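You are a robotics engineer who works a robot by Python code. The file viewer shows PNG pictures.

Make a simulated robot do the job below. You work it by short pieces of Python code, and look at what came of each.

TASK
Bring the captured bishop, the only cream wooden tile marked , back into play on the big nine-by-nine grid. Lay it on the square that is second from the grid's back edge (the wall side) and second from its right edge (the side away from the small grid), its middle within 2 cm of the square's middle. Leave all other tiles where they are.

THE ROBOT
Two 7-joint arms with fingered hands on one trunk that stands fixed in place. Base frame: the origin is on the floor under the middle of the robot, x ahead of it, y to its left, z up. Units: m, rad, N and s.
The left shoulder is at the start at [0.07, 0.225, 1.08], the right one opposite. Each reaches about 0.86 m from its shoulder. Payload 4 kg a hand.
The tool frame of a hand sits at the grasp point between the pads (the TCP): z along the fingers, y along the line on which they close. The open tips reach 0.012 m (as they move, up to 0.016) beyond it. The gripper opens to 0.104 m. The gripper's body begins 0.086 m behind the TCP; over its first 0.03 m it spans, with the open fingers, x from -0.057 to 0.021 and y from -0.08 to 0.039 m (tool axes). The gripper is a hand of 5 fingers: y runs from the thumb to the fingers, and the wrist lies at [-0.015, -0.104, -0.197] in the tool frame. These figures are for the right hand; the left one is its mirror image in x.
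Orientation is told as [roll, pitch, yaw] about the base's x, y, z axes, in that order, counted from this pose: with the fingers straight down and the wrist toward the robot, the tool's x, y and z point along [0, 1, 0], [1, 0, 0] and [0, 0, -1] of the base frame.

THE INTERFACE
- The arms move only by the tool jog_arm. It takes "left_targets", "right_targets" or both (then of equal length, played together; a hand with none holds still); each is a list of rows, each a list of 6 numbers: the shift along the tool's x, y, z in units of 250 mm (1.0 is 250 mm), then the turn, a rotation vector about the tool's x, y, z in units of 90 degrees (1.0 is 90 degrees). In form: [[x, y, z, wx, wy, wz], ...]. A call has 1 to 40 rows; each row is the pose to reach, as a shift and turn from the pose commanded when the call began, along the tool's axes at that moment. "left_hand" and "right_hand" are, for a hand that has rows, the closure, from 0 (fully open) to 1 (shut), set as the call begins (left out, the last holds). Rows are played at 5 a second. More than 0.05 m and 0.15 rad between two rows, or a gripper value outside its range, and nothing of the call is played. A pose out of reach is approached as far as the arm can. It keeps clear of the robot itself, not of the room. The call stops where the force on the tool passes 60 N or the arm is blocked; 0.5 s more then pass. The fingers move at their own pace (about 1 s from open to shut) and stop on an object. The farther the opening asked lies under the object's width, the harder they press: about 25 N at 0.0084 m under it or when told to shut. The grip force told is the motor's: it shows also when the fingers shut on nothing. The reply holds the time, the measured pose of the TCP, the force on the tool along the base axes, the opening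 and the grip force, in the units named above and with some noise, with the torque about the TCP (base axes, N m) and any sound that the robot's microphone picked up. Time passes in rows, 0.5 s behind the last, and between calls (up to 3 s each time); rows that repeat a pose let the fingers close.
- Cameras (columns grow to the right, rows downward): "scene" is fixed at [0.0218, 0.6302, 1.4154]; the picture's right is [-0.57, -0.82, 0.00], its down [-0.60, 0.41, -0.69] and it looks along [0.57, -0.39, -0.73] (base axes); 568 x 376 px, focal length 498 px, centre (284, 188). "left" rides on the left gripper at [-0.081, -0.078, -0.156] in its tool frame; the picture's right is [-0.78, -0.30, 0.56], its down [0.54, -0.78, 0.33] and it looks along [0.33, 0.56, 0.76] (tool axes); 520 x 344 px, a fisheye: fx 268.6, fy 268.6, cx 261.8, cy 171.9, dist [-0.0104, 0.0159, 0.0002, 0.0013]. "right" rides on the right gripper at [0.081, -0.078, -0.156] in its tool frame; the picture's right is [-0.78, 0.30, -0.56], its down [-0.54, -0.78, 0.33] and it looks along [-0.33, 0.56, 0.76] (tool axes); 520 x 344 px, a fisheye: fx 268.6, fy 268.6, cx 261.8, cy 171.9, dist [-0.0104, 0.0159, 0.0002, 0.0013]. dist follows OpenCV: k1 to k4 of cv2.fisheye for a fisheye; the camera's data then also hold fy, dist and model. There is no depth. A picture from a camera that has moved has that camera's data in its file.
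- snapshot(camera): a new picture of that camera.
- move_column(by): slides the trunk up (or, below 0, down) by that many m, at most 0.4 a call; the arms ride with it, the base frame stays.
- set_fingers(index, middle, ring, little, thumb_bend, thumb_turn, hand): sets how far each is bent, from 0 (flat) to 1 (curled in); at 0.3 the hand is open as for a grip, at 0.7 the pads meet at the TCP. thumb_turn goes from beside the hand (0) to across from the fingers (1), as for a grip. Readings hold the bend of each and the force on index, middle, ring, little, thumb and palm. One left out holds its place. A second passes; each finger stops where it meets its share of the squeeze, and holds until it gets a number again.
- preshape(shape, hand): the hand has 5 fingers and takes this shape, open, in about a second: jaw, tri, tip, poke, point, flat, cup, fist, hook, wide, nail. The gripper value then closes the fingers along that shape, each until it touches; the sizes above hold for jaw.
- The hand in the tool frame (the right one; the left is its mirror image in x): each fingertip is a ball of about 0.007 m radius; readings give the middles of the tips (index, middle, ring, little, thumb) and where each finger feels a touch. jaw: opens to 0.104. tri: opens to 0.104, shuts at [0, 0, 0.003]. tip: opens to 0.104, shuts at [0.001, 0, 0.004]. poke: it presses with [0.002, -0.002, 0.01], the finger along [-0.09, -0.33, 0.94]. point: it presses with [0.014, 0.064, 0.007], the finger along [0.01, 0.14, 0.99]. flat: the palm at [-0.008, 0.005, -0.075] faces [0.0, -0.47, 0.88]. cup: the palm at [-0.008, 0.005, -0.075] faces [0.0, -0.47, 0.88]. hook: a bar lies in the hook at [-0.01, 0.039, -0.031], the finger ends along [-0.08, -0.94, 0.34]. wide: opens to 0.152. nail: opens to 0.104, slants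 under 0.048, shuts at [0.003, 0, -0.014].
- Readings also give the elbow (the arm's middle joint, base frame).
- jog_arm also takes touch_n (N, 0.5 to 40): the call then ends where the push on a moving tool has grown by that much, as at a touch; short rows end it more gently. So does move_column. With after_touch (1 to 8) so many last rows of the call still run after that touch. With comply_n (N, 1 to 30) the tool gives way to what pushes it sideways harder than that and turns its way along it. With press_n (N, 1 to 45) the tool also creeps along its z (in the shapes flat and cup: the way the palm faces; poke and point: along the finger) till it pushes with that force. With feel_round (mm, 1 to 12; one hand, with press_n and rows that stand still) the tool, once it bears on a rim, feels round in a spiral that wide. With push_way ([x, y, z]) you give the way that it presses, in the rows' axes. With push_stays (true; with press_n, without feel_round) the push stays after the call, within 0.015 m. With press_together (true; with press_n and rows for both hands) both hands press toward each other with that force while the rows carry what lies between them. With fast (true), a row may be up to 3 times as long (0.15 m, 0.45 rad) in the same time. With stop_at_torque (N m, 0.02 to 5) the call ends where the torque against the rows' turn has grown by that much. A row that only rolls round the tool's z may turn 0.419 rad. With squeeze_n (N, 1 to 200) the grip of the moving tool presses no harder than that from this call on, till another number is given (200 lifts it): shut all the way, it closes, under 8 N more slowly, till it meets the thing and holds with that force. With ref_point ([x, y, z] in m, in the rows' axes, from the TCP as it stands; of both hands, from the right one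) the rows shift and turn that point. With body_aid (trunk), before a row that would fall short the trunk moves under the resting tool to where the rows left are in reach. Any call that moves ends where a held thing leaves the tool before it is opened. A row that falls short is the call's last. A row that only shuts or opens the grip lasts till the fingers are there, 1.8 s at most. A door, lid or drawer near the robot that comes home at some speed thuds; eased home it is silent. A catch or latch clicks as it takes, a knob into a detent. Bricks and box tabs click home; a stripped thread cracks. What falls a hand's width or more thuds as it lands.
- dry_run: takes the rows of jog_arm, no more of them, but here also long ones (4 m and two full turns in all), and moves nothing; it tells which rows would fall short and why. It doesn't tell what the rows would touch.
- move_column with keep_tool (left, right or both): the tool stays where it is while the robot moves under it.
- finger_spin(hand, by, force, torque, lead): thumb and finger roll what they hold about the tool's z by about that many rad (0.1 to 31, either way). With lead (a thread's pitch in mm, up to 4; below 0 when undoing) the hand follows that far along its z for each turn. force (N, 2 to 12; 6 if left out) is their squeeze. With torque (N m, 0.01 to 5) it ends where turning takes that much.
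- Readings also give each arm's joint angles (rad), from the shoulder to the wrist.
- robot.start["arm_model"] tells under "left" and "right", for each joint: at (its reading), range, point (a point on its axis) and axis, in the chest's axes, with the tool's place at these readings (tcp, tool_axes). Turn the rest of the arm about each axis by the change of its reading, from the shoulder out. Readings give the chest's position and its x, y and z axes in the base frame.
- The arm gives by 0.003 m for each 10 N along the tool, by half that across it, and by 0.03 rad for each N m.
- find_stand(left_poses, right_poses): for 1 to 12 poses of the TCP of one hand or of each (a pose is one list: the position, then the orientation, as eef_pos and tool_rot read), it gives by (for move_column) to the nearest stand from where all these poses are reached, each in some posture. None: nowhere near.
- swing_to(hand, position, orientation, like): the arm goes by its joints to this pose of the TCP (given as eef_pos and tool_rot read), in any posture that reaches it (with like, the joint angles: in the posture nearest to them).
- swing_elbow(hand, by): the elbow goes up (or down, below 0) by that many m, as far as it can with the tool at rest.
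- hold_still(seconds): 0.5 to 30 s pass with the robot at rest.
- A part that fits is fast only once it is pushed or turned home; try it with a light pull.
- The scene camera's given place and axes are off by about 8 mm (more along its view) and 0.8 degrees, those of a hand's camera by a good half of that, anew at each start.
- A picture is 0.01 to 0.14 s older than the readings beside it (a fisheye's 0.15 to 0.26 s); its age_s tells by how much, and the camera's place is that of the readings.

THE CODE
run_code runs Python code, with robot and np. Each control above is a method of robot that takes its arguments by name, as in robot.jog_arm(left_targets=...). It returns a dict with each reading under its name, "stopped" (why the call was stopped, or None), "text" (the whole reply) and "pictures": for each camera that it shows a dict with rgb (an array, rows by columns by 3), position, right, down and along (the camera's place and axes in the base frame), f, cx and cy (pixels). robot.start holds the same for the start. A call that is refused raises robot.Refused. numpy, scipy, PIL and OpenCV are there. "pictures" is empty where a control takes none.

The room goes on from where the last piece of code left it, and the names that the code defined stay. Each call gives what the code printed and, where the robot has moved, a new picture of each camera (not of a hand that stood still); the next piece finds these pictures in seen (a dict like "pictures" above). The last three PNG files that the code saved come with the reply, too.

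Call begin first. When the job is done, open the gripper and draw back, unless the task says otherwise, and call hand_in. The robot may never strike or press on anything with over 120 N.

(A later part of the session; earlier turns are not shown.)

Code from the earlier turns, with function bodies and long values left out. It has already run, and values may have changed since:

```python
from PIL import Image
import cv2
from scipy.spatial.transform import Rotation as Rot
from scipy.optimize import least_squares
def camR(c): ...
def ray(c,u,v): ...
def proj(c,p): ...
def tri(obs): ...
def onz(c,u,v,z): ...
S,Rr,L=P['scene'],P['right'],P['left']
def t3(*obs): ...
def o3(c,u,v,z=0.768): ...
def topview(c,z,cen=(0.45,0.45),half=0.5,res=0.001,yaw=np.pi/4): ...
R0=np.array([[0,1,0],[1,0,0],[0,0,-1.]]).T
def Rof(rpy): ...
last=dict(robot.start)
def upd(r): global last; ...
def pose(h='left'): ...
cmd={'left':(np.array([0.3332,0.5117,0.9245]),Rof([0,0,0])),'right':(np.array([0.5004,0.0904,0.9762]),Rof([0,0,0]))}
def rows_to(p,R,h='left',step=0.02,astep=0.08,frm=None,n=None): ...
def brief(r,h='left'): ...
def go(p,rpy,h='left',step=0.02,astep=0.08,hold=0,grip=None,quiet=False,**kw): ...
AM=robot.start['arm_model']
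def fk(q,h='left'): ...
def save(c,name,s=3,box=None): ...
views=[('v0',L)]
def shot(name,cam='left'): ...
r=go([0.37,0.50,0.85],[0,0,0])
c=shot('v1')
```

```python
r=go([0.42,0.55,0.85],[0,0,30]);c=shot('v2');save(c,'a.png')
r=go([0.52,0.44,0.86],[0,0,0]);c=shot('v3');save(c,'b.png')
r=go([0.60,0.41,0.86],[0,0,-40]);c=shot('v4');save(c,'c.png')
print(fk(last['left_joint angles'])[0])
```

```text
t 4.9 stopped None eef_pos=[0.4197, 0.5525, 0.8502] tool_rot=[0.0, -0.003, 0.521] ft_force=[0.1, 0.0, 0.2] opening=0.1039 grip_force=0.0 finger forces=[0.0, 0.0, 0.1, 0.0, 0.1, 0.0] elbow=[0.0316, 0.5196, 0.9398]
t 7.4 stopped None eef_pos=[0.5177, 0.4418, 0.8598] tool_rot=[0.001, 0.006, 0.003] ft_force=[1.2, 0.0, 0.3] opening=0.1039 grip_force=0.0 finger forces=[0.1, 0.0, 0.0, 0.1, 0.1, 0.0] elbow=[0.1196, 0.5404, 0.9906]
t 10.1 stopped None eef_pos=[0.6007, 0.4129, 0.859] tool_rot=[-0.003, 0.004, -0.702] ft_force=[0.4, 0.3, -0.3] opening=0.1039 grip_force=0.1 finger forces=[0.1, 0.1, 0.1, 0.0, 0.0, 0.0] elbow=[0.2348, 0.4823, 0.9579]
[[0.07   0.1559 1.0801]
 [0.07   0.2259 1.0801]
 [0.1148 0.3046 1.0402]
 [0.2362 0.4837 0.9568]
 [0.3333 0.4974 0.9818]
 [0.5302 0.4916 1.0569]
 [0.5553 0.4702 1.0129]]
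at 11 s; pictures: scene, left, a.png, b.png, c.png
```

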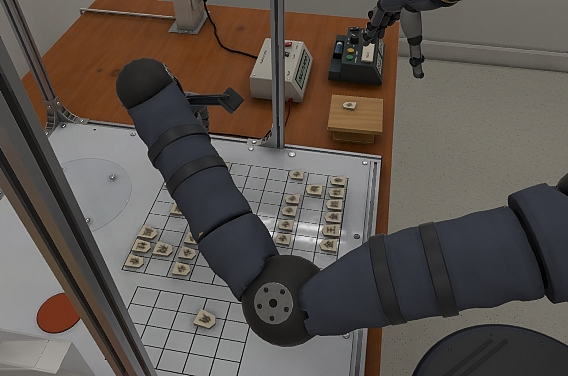

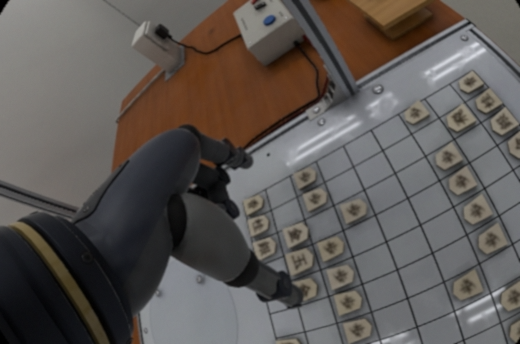

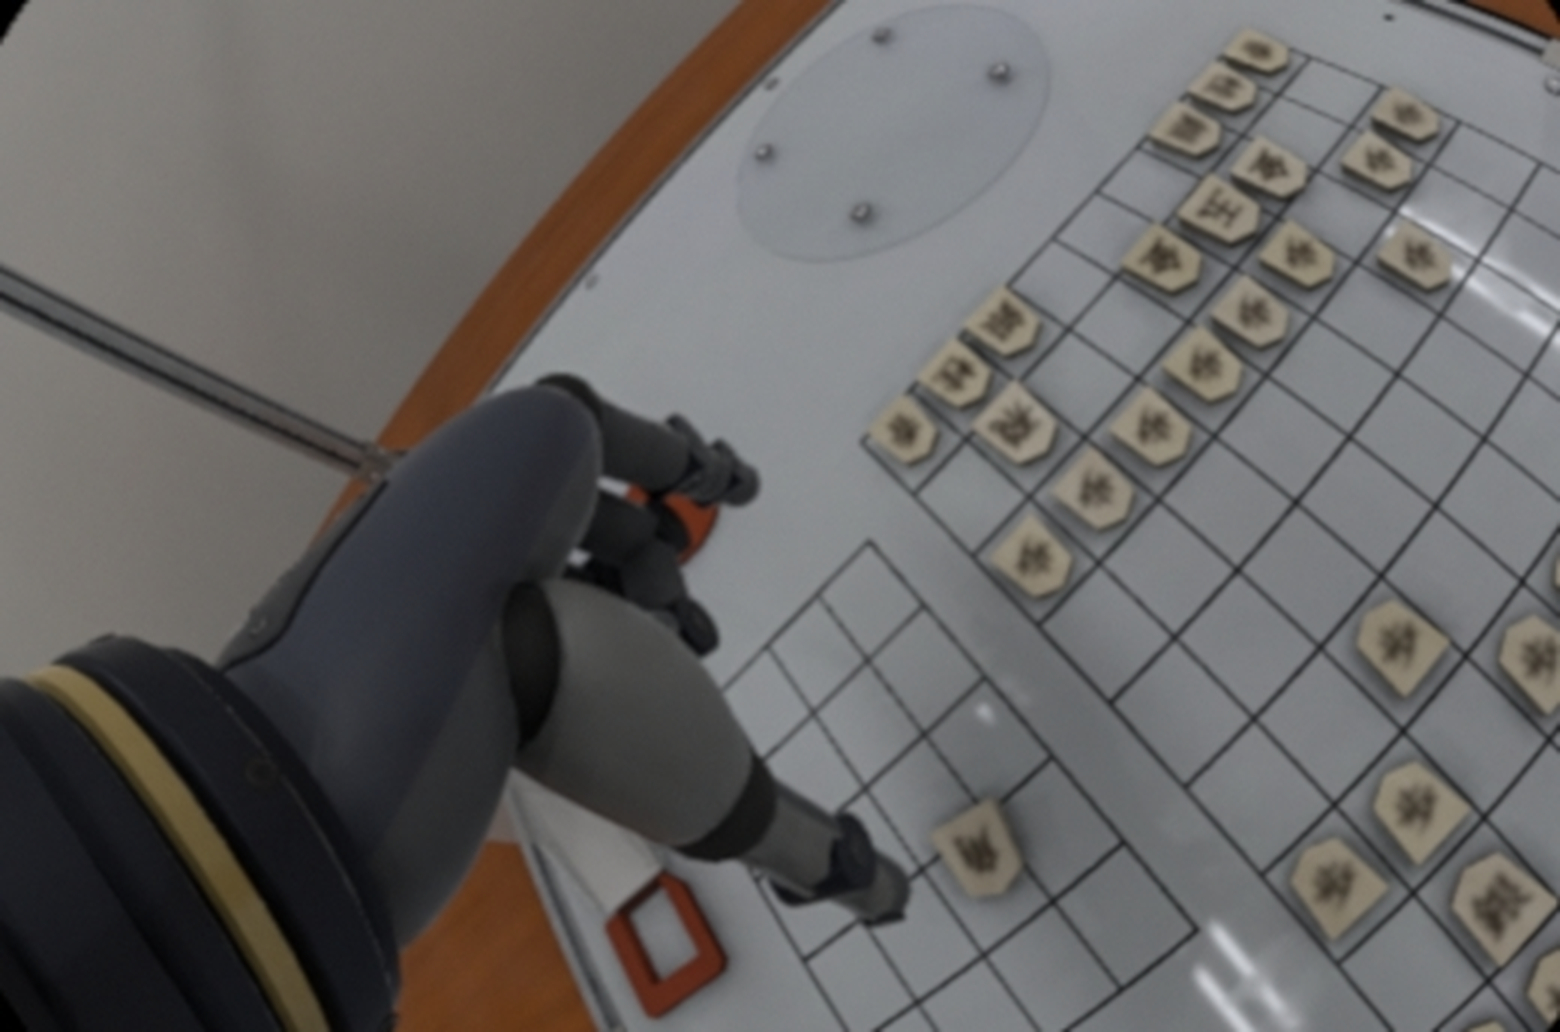

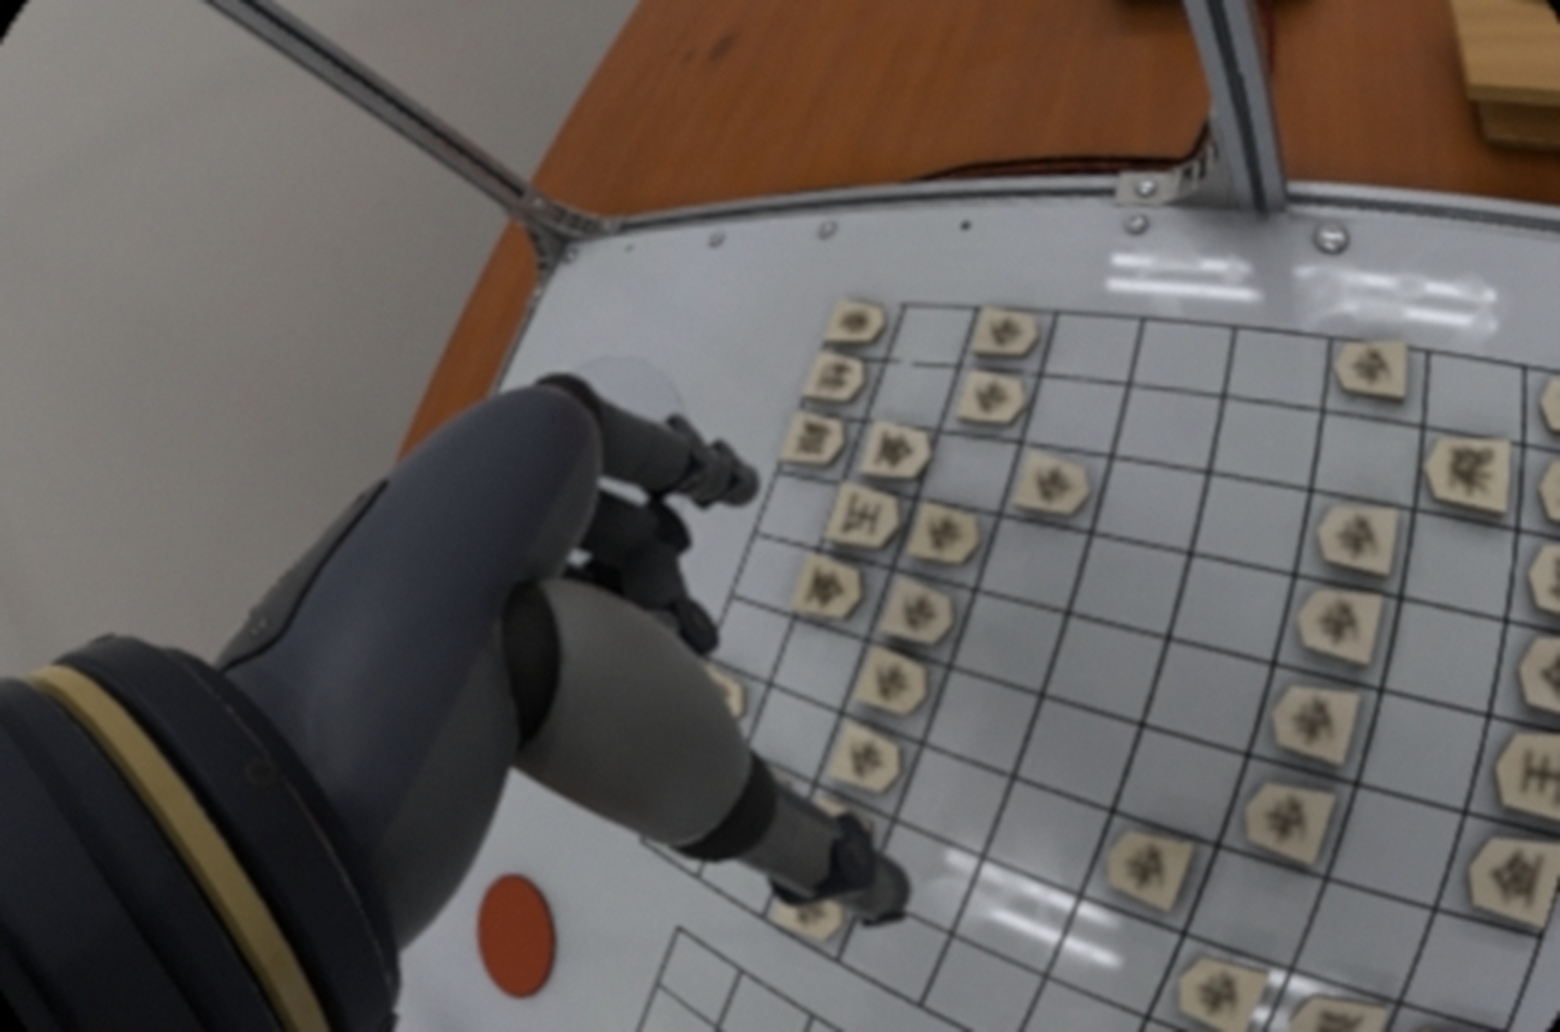

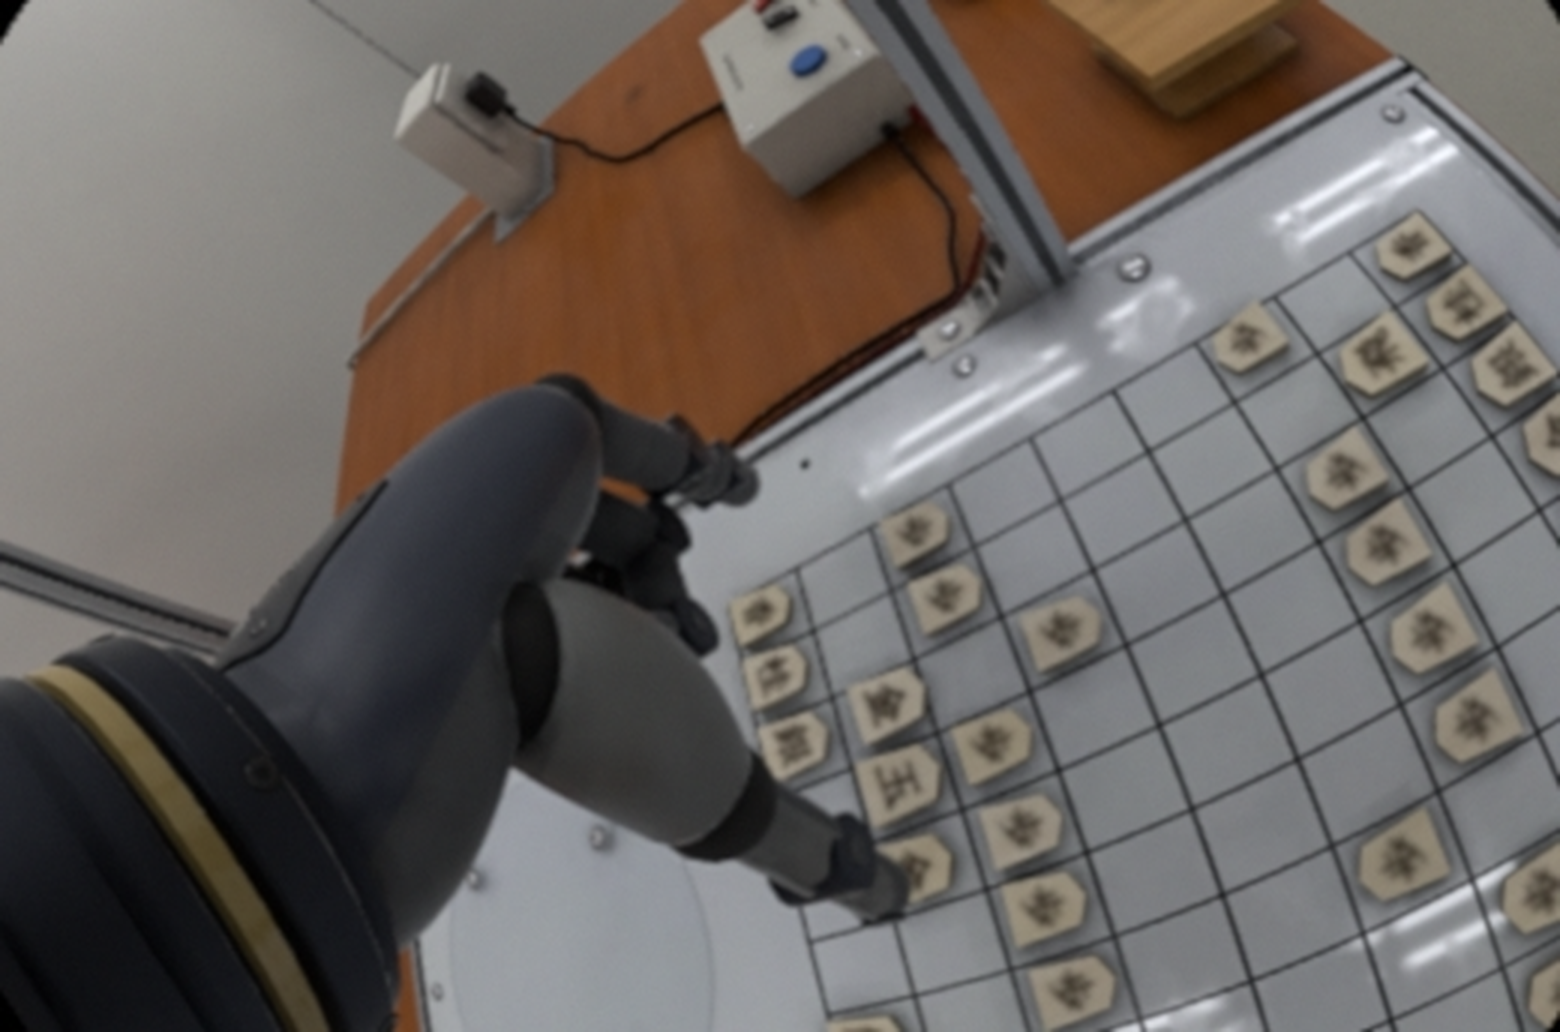

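```python
man={'v0':{(9,0):(1402,117),(9,9):(1368,631),(8,9):(1283,611),(7,9):(1198,593),(5,9):(1040,558),(4,9):(968,543),(3,9):(903,527),(8,0):(1337,115),(5,0):(1143,116),(4,0):(1083,119)},
'v1':{(9,9):(1424,703),(8,9):(1313,676),(7,9):(1203,649),(6,9):(1098,623),(5,9):(1001,600),(4,9):(912,577),(3,9):(833,557),(4,0):(1062,65),(5,0):(1132,59),(7,0):(1283,54),(8,0):(1365,55),(9,0):(1445,57)},
'v2':{(0,9):(862,440),(1,9):(917,494),(2,9):(975,553),(3,9):(1041,624),(4,9):(1112,702),(5,9):(1187,786),(6,9):(1264,875),(7,9):(1341,962),(1,0):(1309,56),(2,0):(1384,87),(3,0):(1459,122),(4,0):(1540,164)},
'v3':{(1,0):(903,304),(3,0):(1056,312),(4,0):(1144,319),(5,0):(1235,327),(6,0):(1332,338),(7,0):(1427,351),(8,0):(1524,366),(4,9):(922,1003),(0,9):(641,841)},
'v4':{(1,0):(798,568),(3,0):(949,485),(4,0):(1031,439),(5,0):(1114,392),(6,0):(1197,344),(7,0):(1276,298),(8,0):(1351,254)}}
VD=dict(views)
def corr(c,x):
    R=camR(c);U,_,Vt=np.linalg.svd(R);R=U@Vt
    c2=dict(c);c2['position']=c['position']+R@x[:3];R2=R@Rot.from_rotvec(x[3:6]).as_matrix()
    c2['right'],c2['down'],c2['along']=R2.T
    return c2
def gp(g,i,j,dz=0):
    b=np.array([np.cos(g[3]),np.sin(g[3]),0]);r=np.array([np.sin(g[3]),-np.cos(g[3]),0])
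    return g[:3]-np.multiply.outer(i*g[4],b)-np.multiply.outer(j*g[5],r)+np.array([0,0,dz])
def res(x):
    out=[]
    for n,d in man.items():
        c=corr(VD[n],x[6:12])
        for (i,j),(u,v) in d.items(): out+=list(proj(c,gp(x[:6],i,j))-(np.array([u,v])+.5)/3+.5)
    return np.r_[out,x[6:9]/0.003*0.5,x[9:12]/0.006*0.5]
x0=np.r_[0.705,0.406,0.768,np.pi/4,0.035,0.028,np.zeros(6)]
s=least_squares(res,x0,x_scale=0.01);X=s.x
print(X,np.degrees(X[3]),np.std(s.fun));print(np.sqrt(np.diag(np.linalg.inv(s.jac.T@s.jac)))*np.std(s.fun))
print(np.round(s.fun,1))
print('target',gp(X[:6],1.5,1.5))
```

```text
[ 0.7233  0.4086  0.7442  0.7814  0.0374  0.0299  0.0023  0.0004 -0.0015
  0.0037  0.0002  0.0032] 44.77293237798328 0.3991700168339232
[0.0004 0.0004 0.0024 0.001  0.     0.     0.0014 0.0009 0.0019 0.0012
 0.0014 0.0011]
[-0.2  1.   0.5 -0.7  0.3 -0.3  0.5 -0.4  0.2 -0.1  0.3 -0.2 -0.1  0.4
 -0.8  0.4  0.1 -0.3  0.4 -0.5  0.3 -0.3  0.1 -0.1 -0.   0.1 -0.3  0.2
 -0.7 -0.2 -0.6  0.1 -0.5  0.2  0.2 -0.8  0.3 -0.6  0.6 -0.4 -0.2 -0.4
  0.1  0.2  0.   0.2 -0.8 -0.1 -0.4  0.7 -0.3  0.2 -0.1 -0.1  0.1 -0.2
  0.  -0.8 -0.4 -0.3  0.3  0.6 -0.6  0.  -0.1  0.1 -0.4 -0.2  1.1  0.1
  0.9 -0.1  0.4 -0.2  0.6  0.1  0.   0.1  0.6  0.4  0.4  0.6  0.2  0.6
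  0.2 -0.4 -0.4  0.7  0.   0.2 -0.   0.1 -0.  -0.  -0.4  0.1 -0.4  0.1
 -0.6  0.   0.4  0.1 -0.2  0.3  0.   0.3]
target [0.6518 0.4008 0.7442]
at 11 s; pictures: none, as the robot has not moved
```

```python
from PIL import ImageDraw
def tv(c,cen,z,half=0.05,res=0.00025,marks=(),grid=True):
    im=Image.fromarray(topview(corr(c,X[6:12]),z,cen,half,res,X[3]));d=ImageDraw.Draw(im)
    b=np.array([np.cos(X[3]),np.sin(X[3])]);r=np.array([b[1],-b[0]]);n=im.width
    for m in marks:
        q=np.array(m[:2])-cen[:2];u=n/2+q@r/res;v=n/2-q@b/res
        d.line([u-6,v,u+6,v],fill='red');d.line([u,v-6,u,v+6],fill='red')
    return np.array(im)
TG=gp(X[:6],1.5,1.5)
bp,e=tri([(corr(VD[n],X[6:12]),(u+.5)/3-.5,(v+.5)/3-.5) for n,u,v in[('v0',935,675),('v1',864,743),('v2',978,852)]]);print(bp,e)
print('gold',tri([(corr(VD[n],X[6:12]),(u+.5)/3-.5,(v+.5)/3-.5) for n,u,v in[('v1',872,172),('v2',1268,165),('v3',894,450),('v4',886,704)]]))
zt=X[2]+0.008
row1=np.hstack([tv(VD[n],bp,zt,marks=[bp]) for n in('v0','v1','v2')])
mk=[gp(X[:6],i,j) for i in range(4) for j in range(4)]+[TG]
row2=np.hstack([tv(VD[n],TG,zt,marks=mk) for n in('v2','v3','v4')])
Image.fromarray(np.vstack([row1,row2])).save('top.png')
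```

```text
[0.3762 0.5336 0.7508] [0.0006, 0.0006, 0.0003]
gold (array([0.6302, 0.4177, 0.748 ]), [0.0009, 0.001, 0.0007, 0.0006])
at 11 s; pictures: top.png
```

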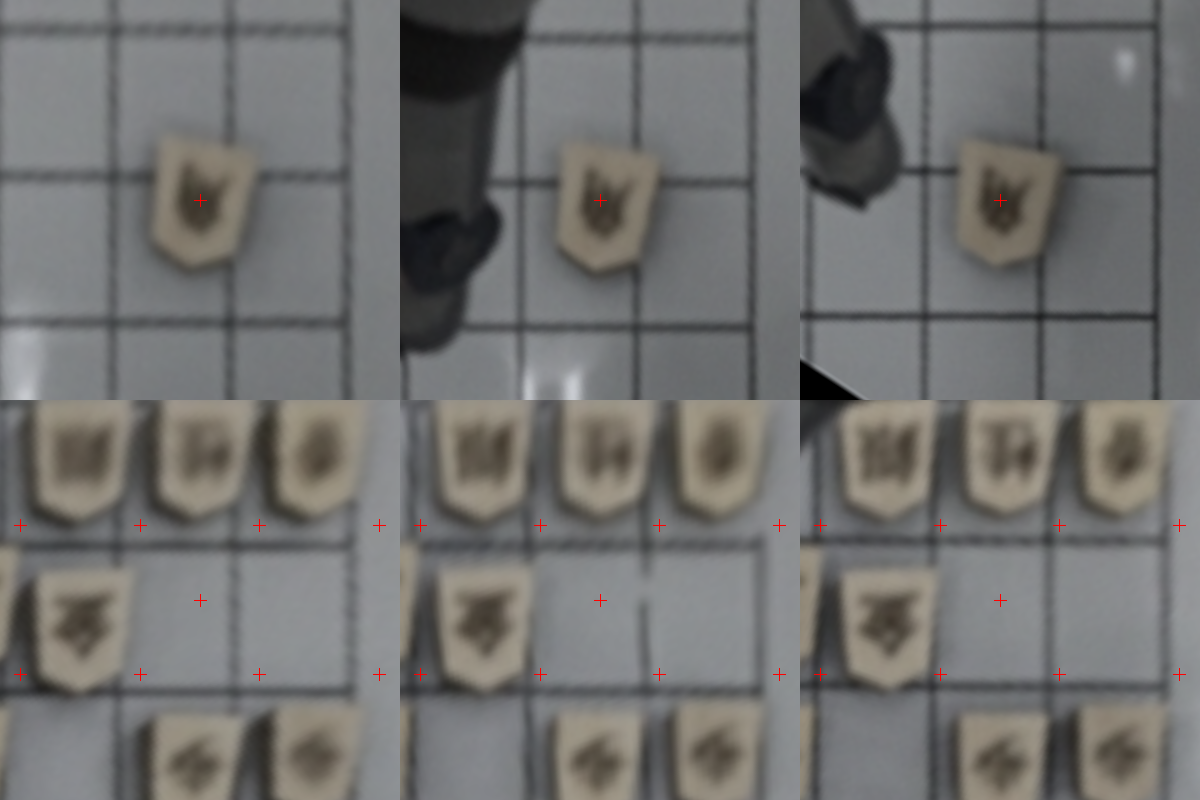

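```python
def T3(*obs): return tri([(corr(VD[n],X[6:12]),(u+.5)/3-.5,(v+.5)/3-.5) for n,u,v in obs])
pts={}
pts['s1']=(T3(('v0',1205,63),('v3',1331,238),('v4',1133,267)),(876,463))
pts['s2']=(T3(('v0',1444,66),('v4',1394,113)),(1095,488))
pts['s3']=(T3(('v0',1463,342),('v1',1538,324)),(1070,709))
pts['s4']=(T3(('v0',732,233),('v1',664,212),('v2',1000,72),('v4',599,837)),(337,531))
pts['s5']=(T3(('v0',677,362),('v1',596,357),('v2',861,212)),(263,661))
pts['sg']=(T3(('v0',771,547),('v2',870,541),('v3',679,928)),(413,858))
pts['b']=((bp,0),(615,957))
pts['g09']=((gp(X[:6],0,9),0),(366,807))
pts['g00']=((gp(X[:6],0,0),0),(530,466))
pts['h']=(T3(('v1',927,33),('v2',1388,17),('v3',966,225),('v4',805,464)),(632,433))
for k,v in pts.items():print(k,v)
def rs(x):
    c=corr(S,x);return np.r_[np.concatenate([proj(c,v[0][0])-(np.array(v[1])+.5)/3+.5 for v in pts.values()]),x[:3]/0.008*.5,x[3:]/0.014*.5]
s=least_squares(rs,np.zeros(6),x_scale=0.01);XS=s.x;print(XS,np.round(s.fun,1))
SC=corr(S,XS);print(SC['position'])
for u,v in [(0,110),(470,1128),(0,440),(355,1128)]:
    o,d=ray(SC,u/3,v/3);print(u,v,np.degrees(np.arctan2(d[1],d[0])),o+d*(0.2/np.hypot(d[0],d[1])))
print('bracket L',o3(corr(L,X[6:12]),768,1020,0.748),'bracket R',T3(('v0',1086,48),('v3',1148,187),('v4',950,329)),'post R',T3(('v3',1262,211),('v4',1058,285)))
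```

```text
s1 ((array([0.598 , 0.2202, 0.7447]), [0.0006, 0.0002, 0.0007]), (876, 463))
s2 ((array([0.4967, 0.118 , 0.7446]), [0.0007, 0.0007]), (1095, 488))
s3 ((array([0.37  , 0.246 , 0.7421]), [0.0002, 0.0002]), (1070, 709))
s4 ((array([0.7431, 0.5367, 0.7415]), [0.0002, 0.0006, 0.0006, 0.0002]), (337, 531))
s5 ((array([0.6643, 0.6127, 0.7431]), [0.0005, 0.0003, 0.0008]), (263, 661))
sg ((array([0.489 , 0.5913, 0.7448]), [0.0005, 0.0004, 0.0]), (413, 858))
b ((array([0.3762, 0.5336, 0.7508]), 0), (615, 957))
g09 ((array([0.5337, 0.5997, 0.7442]), 0), (366, 807))
g00 ((array([0.7233, 0.4086, 0.7442]), 0), (530, 466))
h ((array([0.7177, 0.3367, 0.7424]), [0.0009, 0.0009, 0.0006, 0.0005]), (632, 433))
[-0.0008  0.0042 -0.0113 -0.0119 -0.0057 -0.0007] [ 0.  -0.4  0.1  0.2 -0.1  0.3 -0.5  0.2 -0.9  0.6  0.5 -0.2 -0.4 -0.2
  0.3 -0.2  0.7  0.3  0.2 -0.5 -0.1  0.3 -0.7 -0.4 -0.2 -0. ]
[0.0134 0.637  1.4207]
0 110 -2.0940863192261197 [0.2132 0.6297 1.3223]
470 1128 -1.6440563267739665 [0.2133 0.6313 1.007 ]
0 440 3.261247117234472 [0.213  0.6484 1.2763]
355 1128 5.445119487399296 [0.2125 0.656  1.0432]
bracket L [0.2564 0.6803 0.748 ] bracket R (array([0.6713, 0.2616, 0.7443]), [0.0005, 0.0002, 0.0006]) post R (array([0.6295, 0.2314, 0.7417]), [0.0006, 0.0006])
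at 11 s; pictures: none, as the robot has not moved
```

```python
POST=np.array([0.215,0.645]);POSTR=np.array([0.637,0.224])
rng=np.array(AM['left']['range'])
def segd(a,b,p):
    a=a[:2];b=b[:2];t=np.clip((p-a)@(b-a)/((b-a)@(b-a)),0,1);return np.linalg.norm(a+t*(b-a)-p)
def clear(q):
    J,t,_=fk(q);return min(segd(J[1],J[3],POST),segd(J[3],J[4],POST),segd(J[4],J[5],POST),segd(J[5],t,POST))
def ik(p,R,q0,q2=None,dz=0,k=2):
    def f(q):
        J,t,Rt=fk(q);e=np.r_[(t+[0,0,dz]-p)*10,Rot.from_matrix(Rt.T@R).as_rotvec()*3]
        return np.r_[e,(q[k]-q2)*0.5] if q2 is not None else np.r_[e,(q-q0)*0.01]
    s=least_squares(f,np.clip(q0,rng[:,0]+1e-3,rng[:,1]-1e-3),bounds=(rng[:,0],rng[:,1]));return s.x,np.linalg.norm(s.fun[:6])
q=np.array(last['left_joint angles']);print(q,clear(q))
for dz in(0,0.1,0.18):
  for yaw in(-55,-40):
    for q2 in(-0.3,0,0.3,0.6,0.9):
        qq,e=ik(np.array([0.376,0.534,0.75]),Rof(np.radians([0,0,yaw])),q,q2,dz)
        print(dz,yaw,q2,np.round(qq,2),round(e,3),'elbow',np.round(fk(qq)[0][3]+[0,0,dz],3),'clear',round(clear(qq),3))
```

```text
[ 0.843  0.92  -0.408  1.311  1.381 -1.417 -0.628] 0.16272615452771144
0 -55 -0.3 [-0.32  1.82 -0.45  1.47  2.86 -0.83 -1.84] 0.053 elbow [0.111 0.547 1.145] clear 0.047
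0 -55 0 [-0.43  1.82 -0.35  1.44  2.86 -0.86 -1.84] 0.127 elbow [0.118 0.547 1.14 ] clear 0.048
0 -55 0.3 [-0.47  1.21  0.45  1.48  1.88 -1.29 -1.31] 0.035 elbow [0.037 0.538 0.976] clear 0.043
0 -55 0.6 [-0.85  1.37  0.6   1.5   2.12 -1.11 -1.4 ] 0.0 elbow [0.039 0.551 1.031] clear 0.038
0 -55 0.9 [-1.15  1.43  0.81  1.5   2.22 -1.04 -1.45] 0.011 elbow [0.045 0.555 1.054] clear 0.038
0 -40 -0.3 [-0.14  1.84 -0.64  1.58  2.86 -0.63 -1.63] 0.111 elbow [0.097 0.547 1.153] clear 0.053
0 -40 0 [-0.24  1.84 -0.55  1.55  2.86 -0.64 -1.62] 0.18 elbow [0.105 0.547 1.151] clear 0.054
0 -40 0.3 [-0.33  1.83 -0.45  1.51  2.86 -0.67 -1.62] 0.254 elbow [0.112 0.547 1.146] clear 0.054
0 -40 0.6 [-0.51  1.06  0.61  1.61  1.67 -1.25 -1.02] 0.002 elbow [0.01  0.519 0.94 ] clear 0.054
0 -40 0.9 [-1.15  1.33  0.86  1.61  2.06 -0.9  -1.14] 0.005 elbow [0.016 0.55  1.042] clear 0.045
0.1 -55 -0.3 [-0.2   1.37 -0.3   1.31  2.27 -0.93 -1.64] 0.0 elbow [0.074 0.548 1.107] clear 0.042
0.1 -55 0 [-0.29  1.22 -0.    1.31  2.   -1.07 -1.53] 0.0 elbow [0.056 0.535 1.065] clear 0.046
0.1 -55 0.3 [-0.2   0.95  0.3   1.31  1.61 -1.35 -1.46] 0.0 elbow [0.05  0.497 0.992] clear 0.058
0.1 -55 0.6 [-0.    0.66  0.6   1.31  1.19 -1.69 -1.51] 0.0 elbow [0.085 0.436 0.925] clear 0.081
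0.1 -55 0.9 [ 0.24  0.43  0.9   1.31  0.72 -1.95 -1.71] 0.0 elbow [0.152 0.377 0.898] clear 0.102
0.1 -40 -0.3 [-0.42  1.51 -0.3   1.43  2.55 -0.61 -1.58] 0.0 elbow [0.078 0.555 1.15 ] clear 0.047
0.1 -40 0 [-0.57  1.4   0.    1.43  2.28 -0.69 -1.42] 0.0 elbow [0.056 0.551 1.121] clear 0.047
0.1 -40 0.3 [-0.42  1.04  0.3   1.43  1.72 -1.04 -1.21] 0.0 elbow [0.022 0.513 1.023] clear 0.056
0.1 -40 0.6 [-0.15  0.67  0.6   1.43  1.25 -1.48 -1.25] 0.0 elbow [0.049 0.439 0.928] clear 0.075
0.1 -40 0.9 [ 0.14  0.4   0.9   1.43  0.8  -1.81 -1.45] 0.0 elbow [0.123 0.369 0.887] clear 0.092
0.18 -55 -0.3 [-0.04  1.09 -0.3   1.07  2.02 -1.03 -1.71] 0.0 elbow [0.084 0.516 1.102] clear 0.056
0.18 -55 0 [-0.08  0.94 -0.    1.07  1.73 -1.18 -1.65] 0.0 elbow [0.075 0.493 1.065] clear 0.063
0.18 -55 0.3 [-0.04  0.76  0.3   1.07  1.41 -1.38 -1.65] 0.0 elbow [0.081 0.457 1.024] clear 0.074
0.18 -55 0.6 [ 0.08  0.57  0.6   1.07  1.05 -1.59 -1.73] 0.0 elbow [0.108 0.414 0.991] clear 0.089
0.18 -55 0.9 [ 0.24  0.41  0.9   1.07  0.67 -1.76 -1.88] 0.0 elbow [0.153 0.373 0.976] clear 0.103
0.18 -40 -0.3 [-0.18  1.16 -0.3   1.2   2.12 -0.76 -1.5 ] 0.0 elbow [0.064 0.526 1.122] clear 0.055
0.18 -40 0 [-0.23  1.   -0.    1.2   1.82 -0.92 -1.41] 0.0 elbow [0.048 0.503 1.082] clear 0.061
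0.18 -40 0.3 [-0.18  0.78  0.3   1.2   1.47 -1.16 -1.39] 0.0 elbow [0.047 0.462 1.03 ] clear 0.07
0.18 -40 0.6 [-0.04  0.55  0.6   1.2   1.12 -1.41 -1.47] 0.0 elbow [0.074 0.409 0.985] clear 0.083
0.18 -40 0.9 [ 0.15  0.37  0.9   1.2   0.75 -1.63 -1.62] 0.0 elbow [0.126 0.36  0.963] clear 0.092
at 11 s; pictures: none, as the robot has not moved
```

```python
def st():
    q=np.array(last['left_joint angles']);print('q',q,'clear',round(clear(q),3),'chest',last['chest position'],'tips',last['left_fingertips'][0],last['left_fingertips'][4])
r=go([0.53,0.44,0.81],[0,0,-55],grip=0.65,hold=2);st()
r=upd(robot.move_column(by=0.15,keep_tool='left'));brief(r);st()
```

```text
t 12.4 stopped None eef_pos=[0.5296, 0.4401, 0.8094] tool_rot=[-0.005, -0.004, -0.96] ft_force=[-1.2, -0.3, 0.6] opening=0.0355 grip_force=0.1 finger forces=[0.1, 0.0, 0.0, 0.0, 0.2, 0.1] elbow=[0.1754, 0.5066, 0.9495]
q [ 0.574  1.047 -0.293  1.37   1.602 -1.424 -0.969] clear 0.126 chest [-0.0001, 0.0012, 1.08] tips [-0.0017, 0.0227, -0.0139] [-0.0011, -0.0254, -0.0151]
t 15.2 stopped None eef_pos=[0.5284, 0.4393, 0.8089] tool_rot=[-0.005, -0.002, -0.96] ft_force=[0.1, -0.1, -0.3] opening=0.0369 grip_force=0.0 finger forces=[0.1, 0.0, 0.1, 0.1, 0.0, 0.1] elbow=[0.1797, 0.4778, 1.0442]
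q [ 0.45   0.892 -0.349  1.136  1.553 -1.222 -1.229] clear 0.15 chest [-0.0001, -0.0007, 1.2272] tips [-0.002, 0.0259, -0.0138] [-0.0016, -0.0261, -0.0146]
at 15 s; pictures: scene, right, left
```

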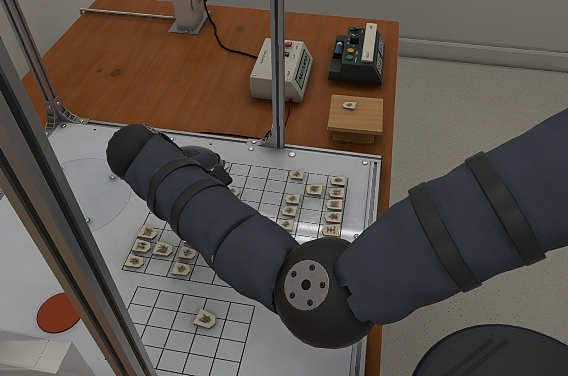

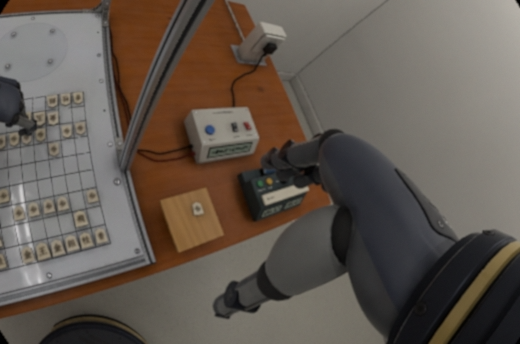

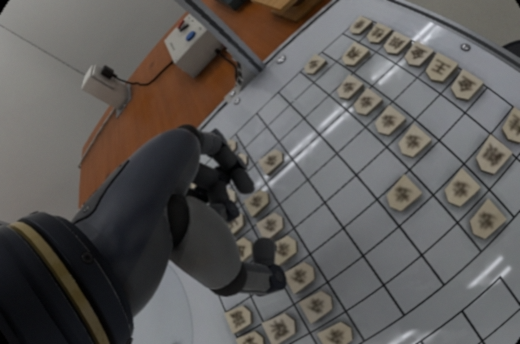

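```python
r=upd(robot.swing_elbow(hand='left',by=-0.1));brief(r);st()
cmd['left']=pose()
r=go([0.47,0.48,0.81],[0,0,-55]);st()
```

```text
t 16.6 stopped None eef_pos=[0.5284, 0.4392, 0.8093] tool_rot=[-0.004, -0.005, -0.958] ft_force=[0.0, -0.5, 0.2] opening=0.0369 grip_force=0.1 finger forces=[0.0, 0.0, 0.0, 0.0, 0.0, 0.0] elbow=[0.2111, 0.3929, 0.9789]
q [ 0.438  0.503  0.312  1.131  0.937 -1.607 -1.367] clear 0.219 chest [-0.0001, 0.0004, 1.2306] tips [-0.002, 0.0259, -0.0138] [-0.0016, -0.0261, -0.0146]
t 17.9 stopped None eef_pos=[0.4697, 0.4803, 0.8125] tool_rot=[0.003, 0.001, -0.958] ft_force=[0.6, -0.2, -0.1] opening=0.0369 grip_force=0.1 finger forces=[0.0, 0.0, 0.0, 0.1, 0.1, 0.0] elbow=[0.1578, 0.4114, 0.9666]
q [ 0.269  0.571  0.429  1.253  1.025 -1.665 -1.405] clear 0.167 chest [-0.0003, 0.0, 1.2304] tips [-0.002, 0.0259, -0.0138] [-0.0016, -0.0261, -0.0146]
at 18 s; pictures: scene, left
```

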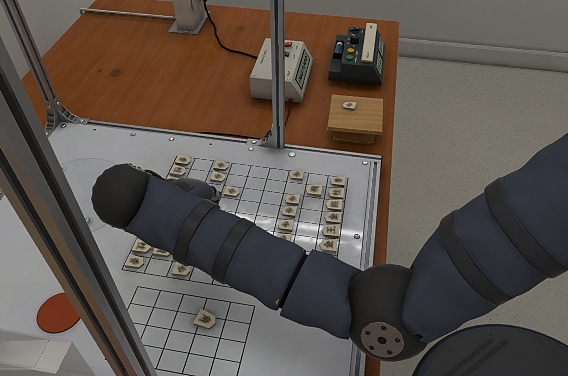

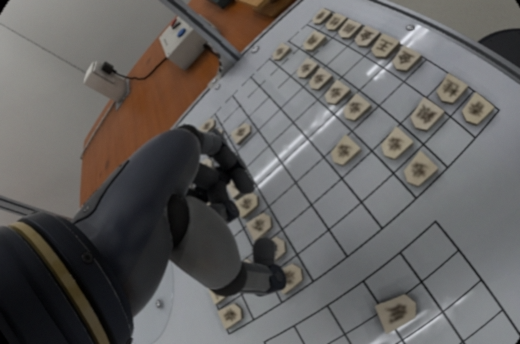

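```python
r=upd(robot.move_column(by=0.04,keep_tool='left'));brief(r);st()
r=upd(robot.swing_elbow(hand='left',by=-0.05));brief(r);st()
cmd['left']=pose()
for p in ([0.44,0.50,0.80],[0.41,0.517,0.79]):
    r=go(p,[0,0,-55]);st()
    if clear(np.array(last['left_joint angles']))<0.1:break
```

```text
t 19.1 stopped None eef_pos=[0.4714, 0.4824, 0.8116] tool_rot=[0.005, 0.0, -0.959] ft_force=[-0.6, 0.5, 0.4] opening=0.0369 grip_force=0.0 finger forces=[0.0, 0.0, 0.0, 0.0, 0.0, 0.0] elbow=[0.1634, 0.4036, 1.0066]
q [ 0.276  0.545  0.421  1.145  0.997 -1.593 -1.492] clear 0.17 chest [0.0006, 0.0005, 1.2683] tips [-0.002, 0.0259, -0.0138] [-0.0016, -0.0261, -0.0146]
t 19.7 stopped None eef_pos=[0.4714, 0.4821, 0.8119] tool_rot=[0.005, 0.002, -0.957] ft_force=[0.0, 0.0, 0.0] opening=0.0369 grip_force=0.0 finger forces=[0.0, 0.0, 0.0, 0.1, 0.0, 0.0] elbow=[0.1765, 0.3883, 1.0023]
q [ 0.307  0.483  0.513  1.143  0.888 -1.648 -1.536] clear 0.18 chest [0.0006, -0.0004, 1.2703] tips [-0.002, 0.0259, -0.0138] [-0.0016, -0.0261, -0.0146]
t 20.6 stopped None eef_pos=[0.4386, 0.5022, 0.7979] tool_rot=[-0.004, -0.004, -0.967] ft_force=[0.3, 0.3, 0.3] opening=0.0369 grip_force=0.0 finger forces=[0.0, 0.0, 0.0, 0.0, 0.0, 0.1] elbow=[0.1545, 0.3971, 1.0003]
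q [ 0.243  0.517  0.56   1.124  0.932 -1.658 -1.602] clear 0.148 chest [-0.0003, 0.0004, 1.2702] tips [-0.002, 0.0259, -0.0138] [-0.0016, -0.0261, -0.0146]
t 21.4 stopped None eef_pos=[0.4105, 0.5181, 0.7906] tool_rot=[-0.004, -0.004, -0.967] ft_force=[-0.7, 0.0, -0.4] opening=0.0369 grip_force=0.0 finger forces=[0.0, 0.1, 0.0, 0.1, 0.0, 0.1] elbow=[0.1331, 0.4041, 0.9978]
q [ 0.176  0.536  0.606  1.124  0.965 -1.663 -1.651] clear 0.121 chest [-0.0002, 0.0003, 1.2702] tips [-0.002, 0.0259, -0.0138] [-0.0016, -0.0261, -0.0146]
at 21 s; pictures: scene, right, left
```

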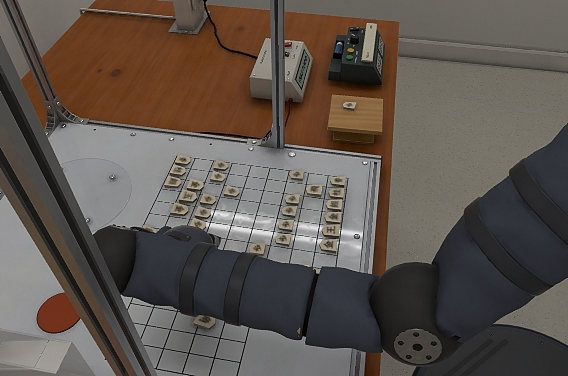

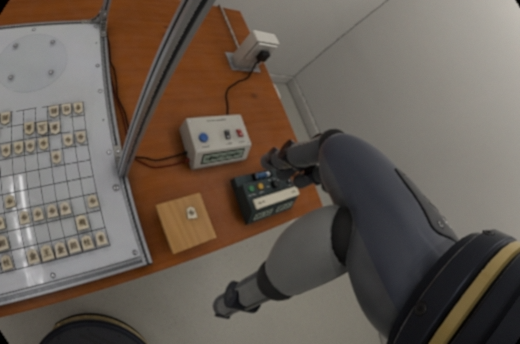

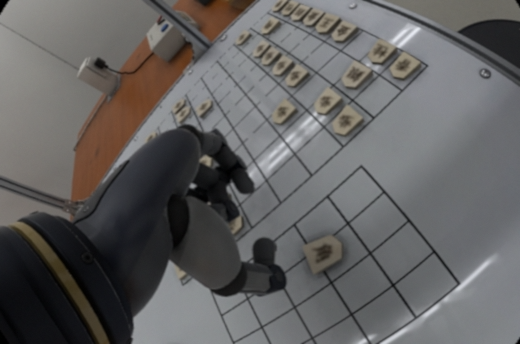

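```python
def mv(p,rpy,**kw):
    cmd['left']=pose();return go(p,rpy,**kw)
bdir=np.array([np.cos(X[3]),np.sin(X[3]),0]);rdir=np.array([bdir[1],-bdir[0],0])
r=mv([0.392,0.525,0.775],[0,0,-55],step=0.01);st()
r=mv([0.378,0.534,0.762],[0,0,-55],step=0.008,touch_n=3);st()
c=shot('v5')
def overlay(c,name,pts=(),box=(170,130,370,330),s=5):
    cc=corr(c,X[6:12]);im=Image.fromarray(c['rgb']).crop(box);im=im.resize((im.width*s,im.height*s),Image.BICUBIC);d=ImageDraw.Draw(im)
    def px(p): return (proj(cc,p)+.5-np.array(box[:2]))*s
    p,R=pose()
    for k in(0,4):
        t=p+R@np.array(last['left_fingertips'][k]);u,v=px(t);rr=0.007/np.linalg.norm(t-cc['position'])*268.6*s
        d.ellipse([u-rr,v-rr,u+rr,v+rr],outline='lime');u2,v2=px([t[0],t[1],X[2]]);d.line([u,v,u2,v2],fill='yellow')
    for q in pts:
        u,v=px(q);d.line([u-6,v,u+6,v],fill='red');d.line([u,v-6,u,v+6],fill='red')
    im.save(name)
overlay(c,'a.png',[bp])
p,R=pose();tips=[p+R@np.array(last['left_fingertips'][k]) for k in(0,4)];print(tips)
Image.fromarray(tv(c,bp,0.7508,half=0.04,res=0.0001,marks=[bp]+tips)).save('b.png')
```

```text
t 22.4 stopped None eef_pos=[0.3888, 0.5242, 0.7766] tool_rot=[0.0, 0.005, -0.958] ft_force=[-0.5, -1.0, -0.8] opening=0.0369 grip_force=0.0 finger forces=[0.0, 0.0, 0.0, 0.1, 0.0, 0.1] elbow=[0.1188, 0.4021, 0.996]
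q [ 0.12   0.531  0.635  1.133  0.976 -1.644 -1.681] clear 0.107 chest [-0.0003, 0.0003, 1.2702] tips [-0.002, 0.0259, -0.0138] [-0.0016, -0.0261, -0.0146]
t 23.6 stopped None eef_pos=[0.3785, 0.5358, 0.7603] tool_rot=[0.0, 0.003, -0.958] ft_force=[-0.6, -0.5, 0.2] opening=0.0369 grip_force=0.1 finger forces=[0.1, 0.0, 0.1, 0.1, 0.0, 0.0] elbow=[0.1151, 0.4081, 0.9991]
q [ 0.112  0.545  0.644  1.063  0.984 -1.618 -1.744] clear 0.094 chest [-0.0003, 0.0004, 1.2702] tips [-0.002, 0.0259, -0.0138] [-0.0016, -0.0261, -0.0146]
[array([0.3918, 0.5134, 0.774 ]), array([0.3622, 0.5562, 0.775 ])]
at 24 s; pictures: scene, left, a.png, b.png
```

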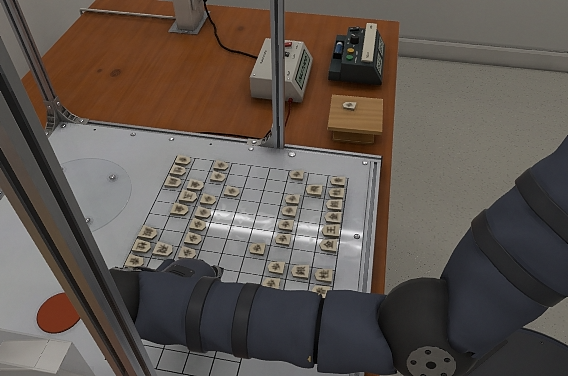

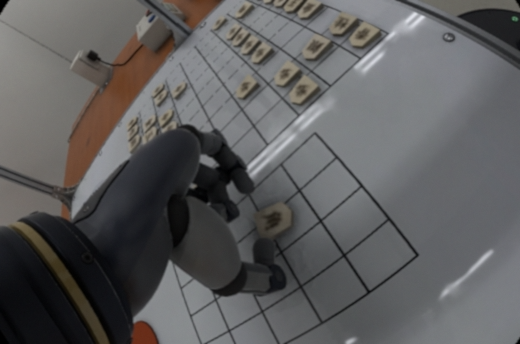

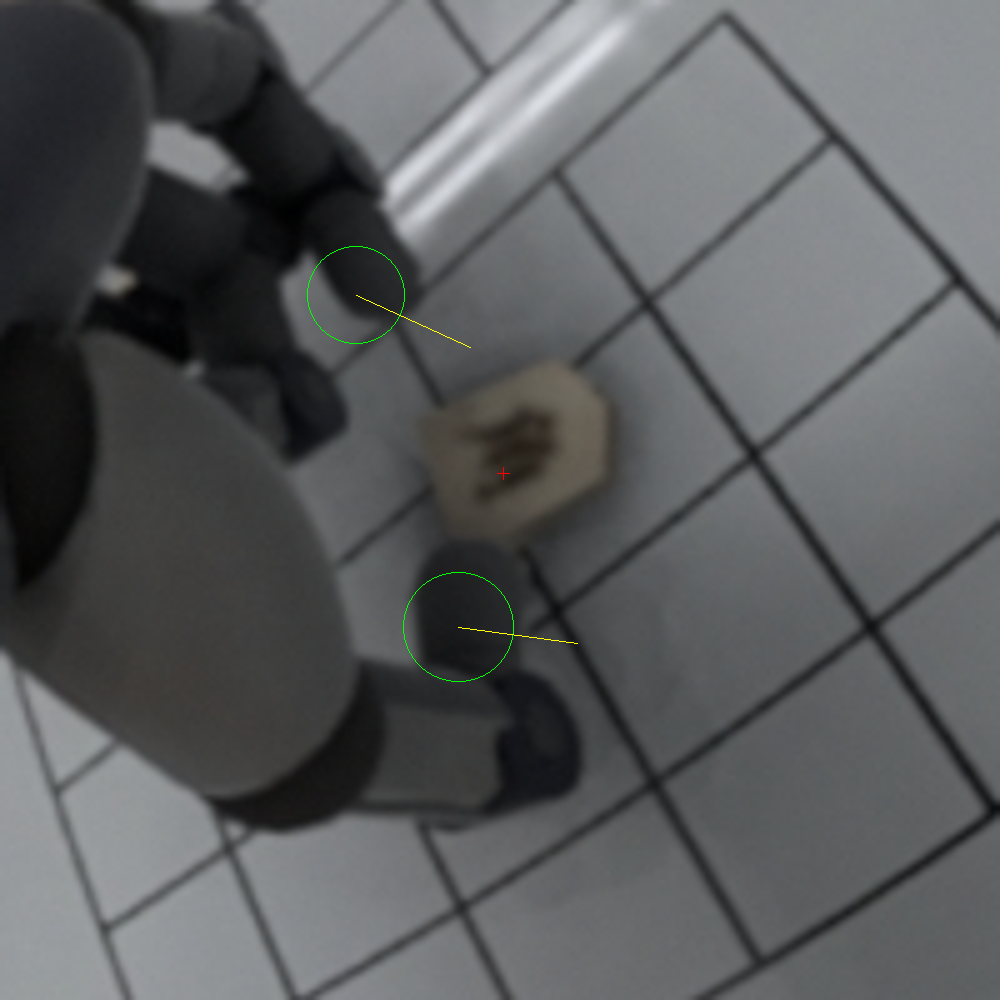

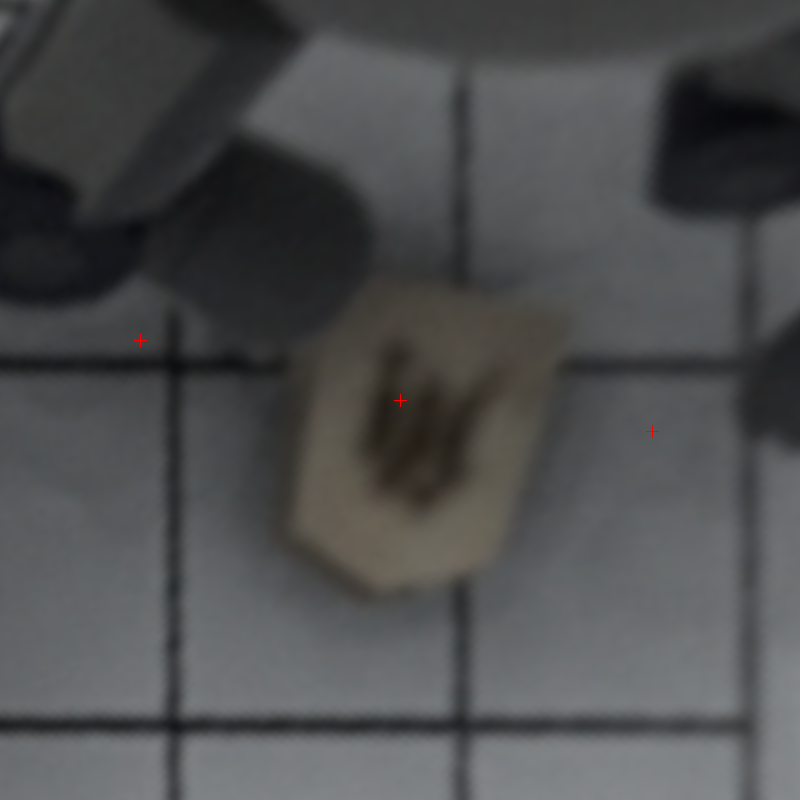

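```python
VD=dict(views)
cc=corr(VD['v3'],X[6:12])
# tool pose from nominal camera pose
Rc_t=R0.T@camR(L)
Rt0=Rof(robot.start['left_tool_rot']);Rc_t=Rt0.T@camR(L);pc_t=Rt0.T@(L['position']-np.array(robot.start['left_eef_pos']));print(Rc_t,pc_t)
CT=dict(L);CT['position']=pc_t;CT['right'],CT['down'],CT['along']=Rc_t.T
for x in(np.zeros(6),X[6:12]):
    print([proj(corr(CT,x),np.array(t)) for t in([-0.001,0.0575,0.0017],[0.0004,-0.0597,0.0019],[-0.002,0.0259,-0.0138],[-0.0016,-0.0261,-0.0146])])
def crop(c,u,v,h=20,s=12,g=1.6):
    im=Image.fromarray(np.clip(c['rgb']*g,0,255).astype(np.uint8)).crop((u-h,v-h,u+h,v+h)).resize((2*h*s,2*h*s),Image.BICUBIC);return np.array(im)
Image.fromarray(np.vstack([np.hstack([crop(VD['v3'],245,160),crop(VD['v1'],293,296)]),np.hstack([crop(VD['v5'],243,185),crop(VD['v5'],263,250)])])).save('a.png')
```

```text
[[-0.7759  0.536   0.3326]
 [-0.2972 -0.7756  0.5568]
 [ 0.5564  0.3331  0.7612]] [-0.0796 -0.0782 -0.1562]
[array([245.563 , 159.1378]), array([293.8021, 299.09  ]), array([245.2033, 183.4039]), array([266.2933, 249.6736])]
[array([242.8658, 159.8138]), array([290.4329, 298.5812]), array([242.1799, 183.828 ]), array([262.8415, 249.4255])]
at 24 s; pictures: a.png
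```

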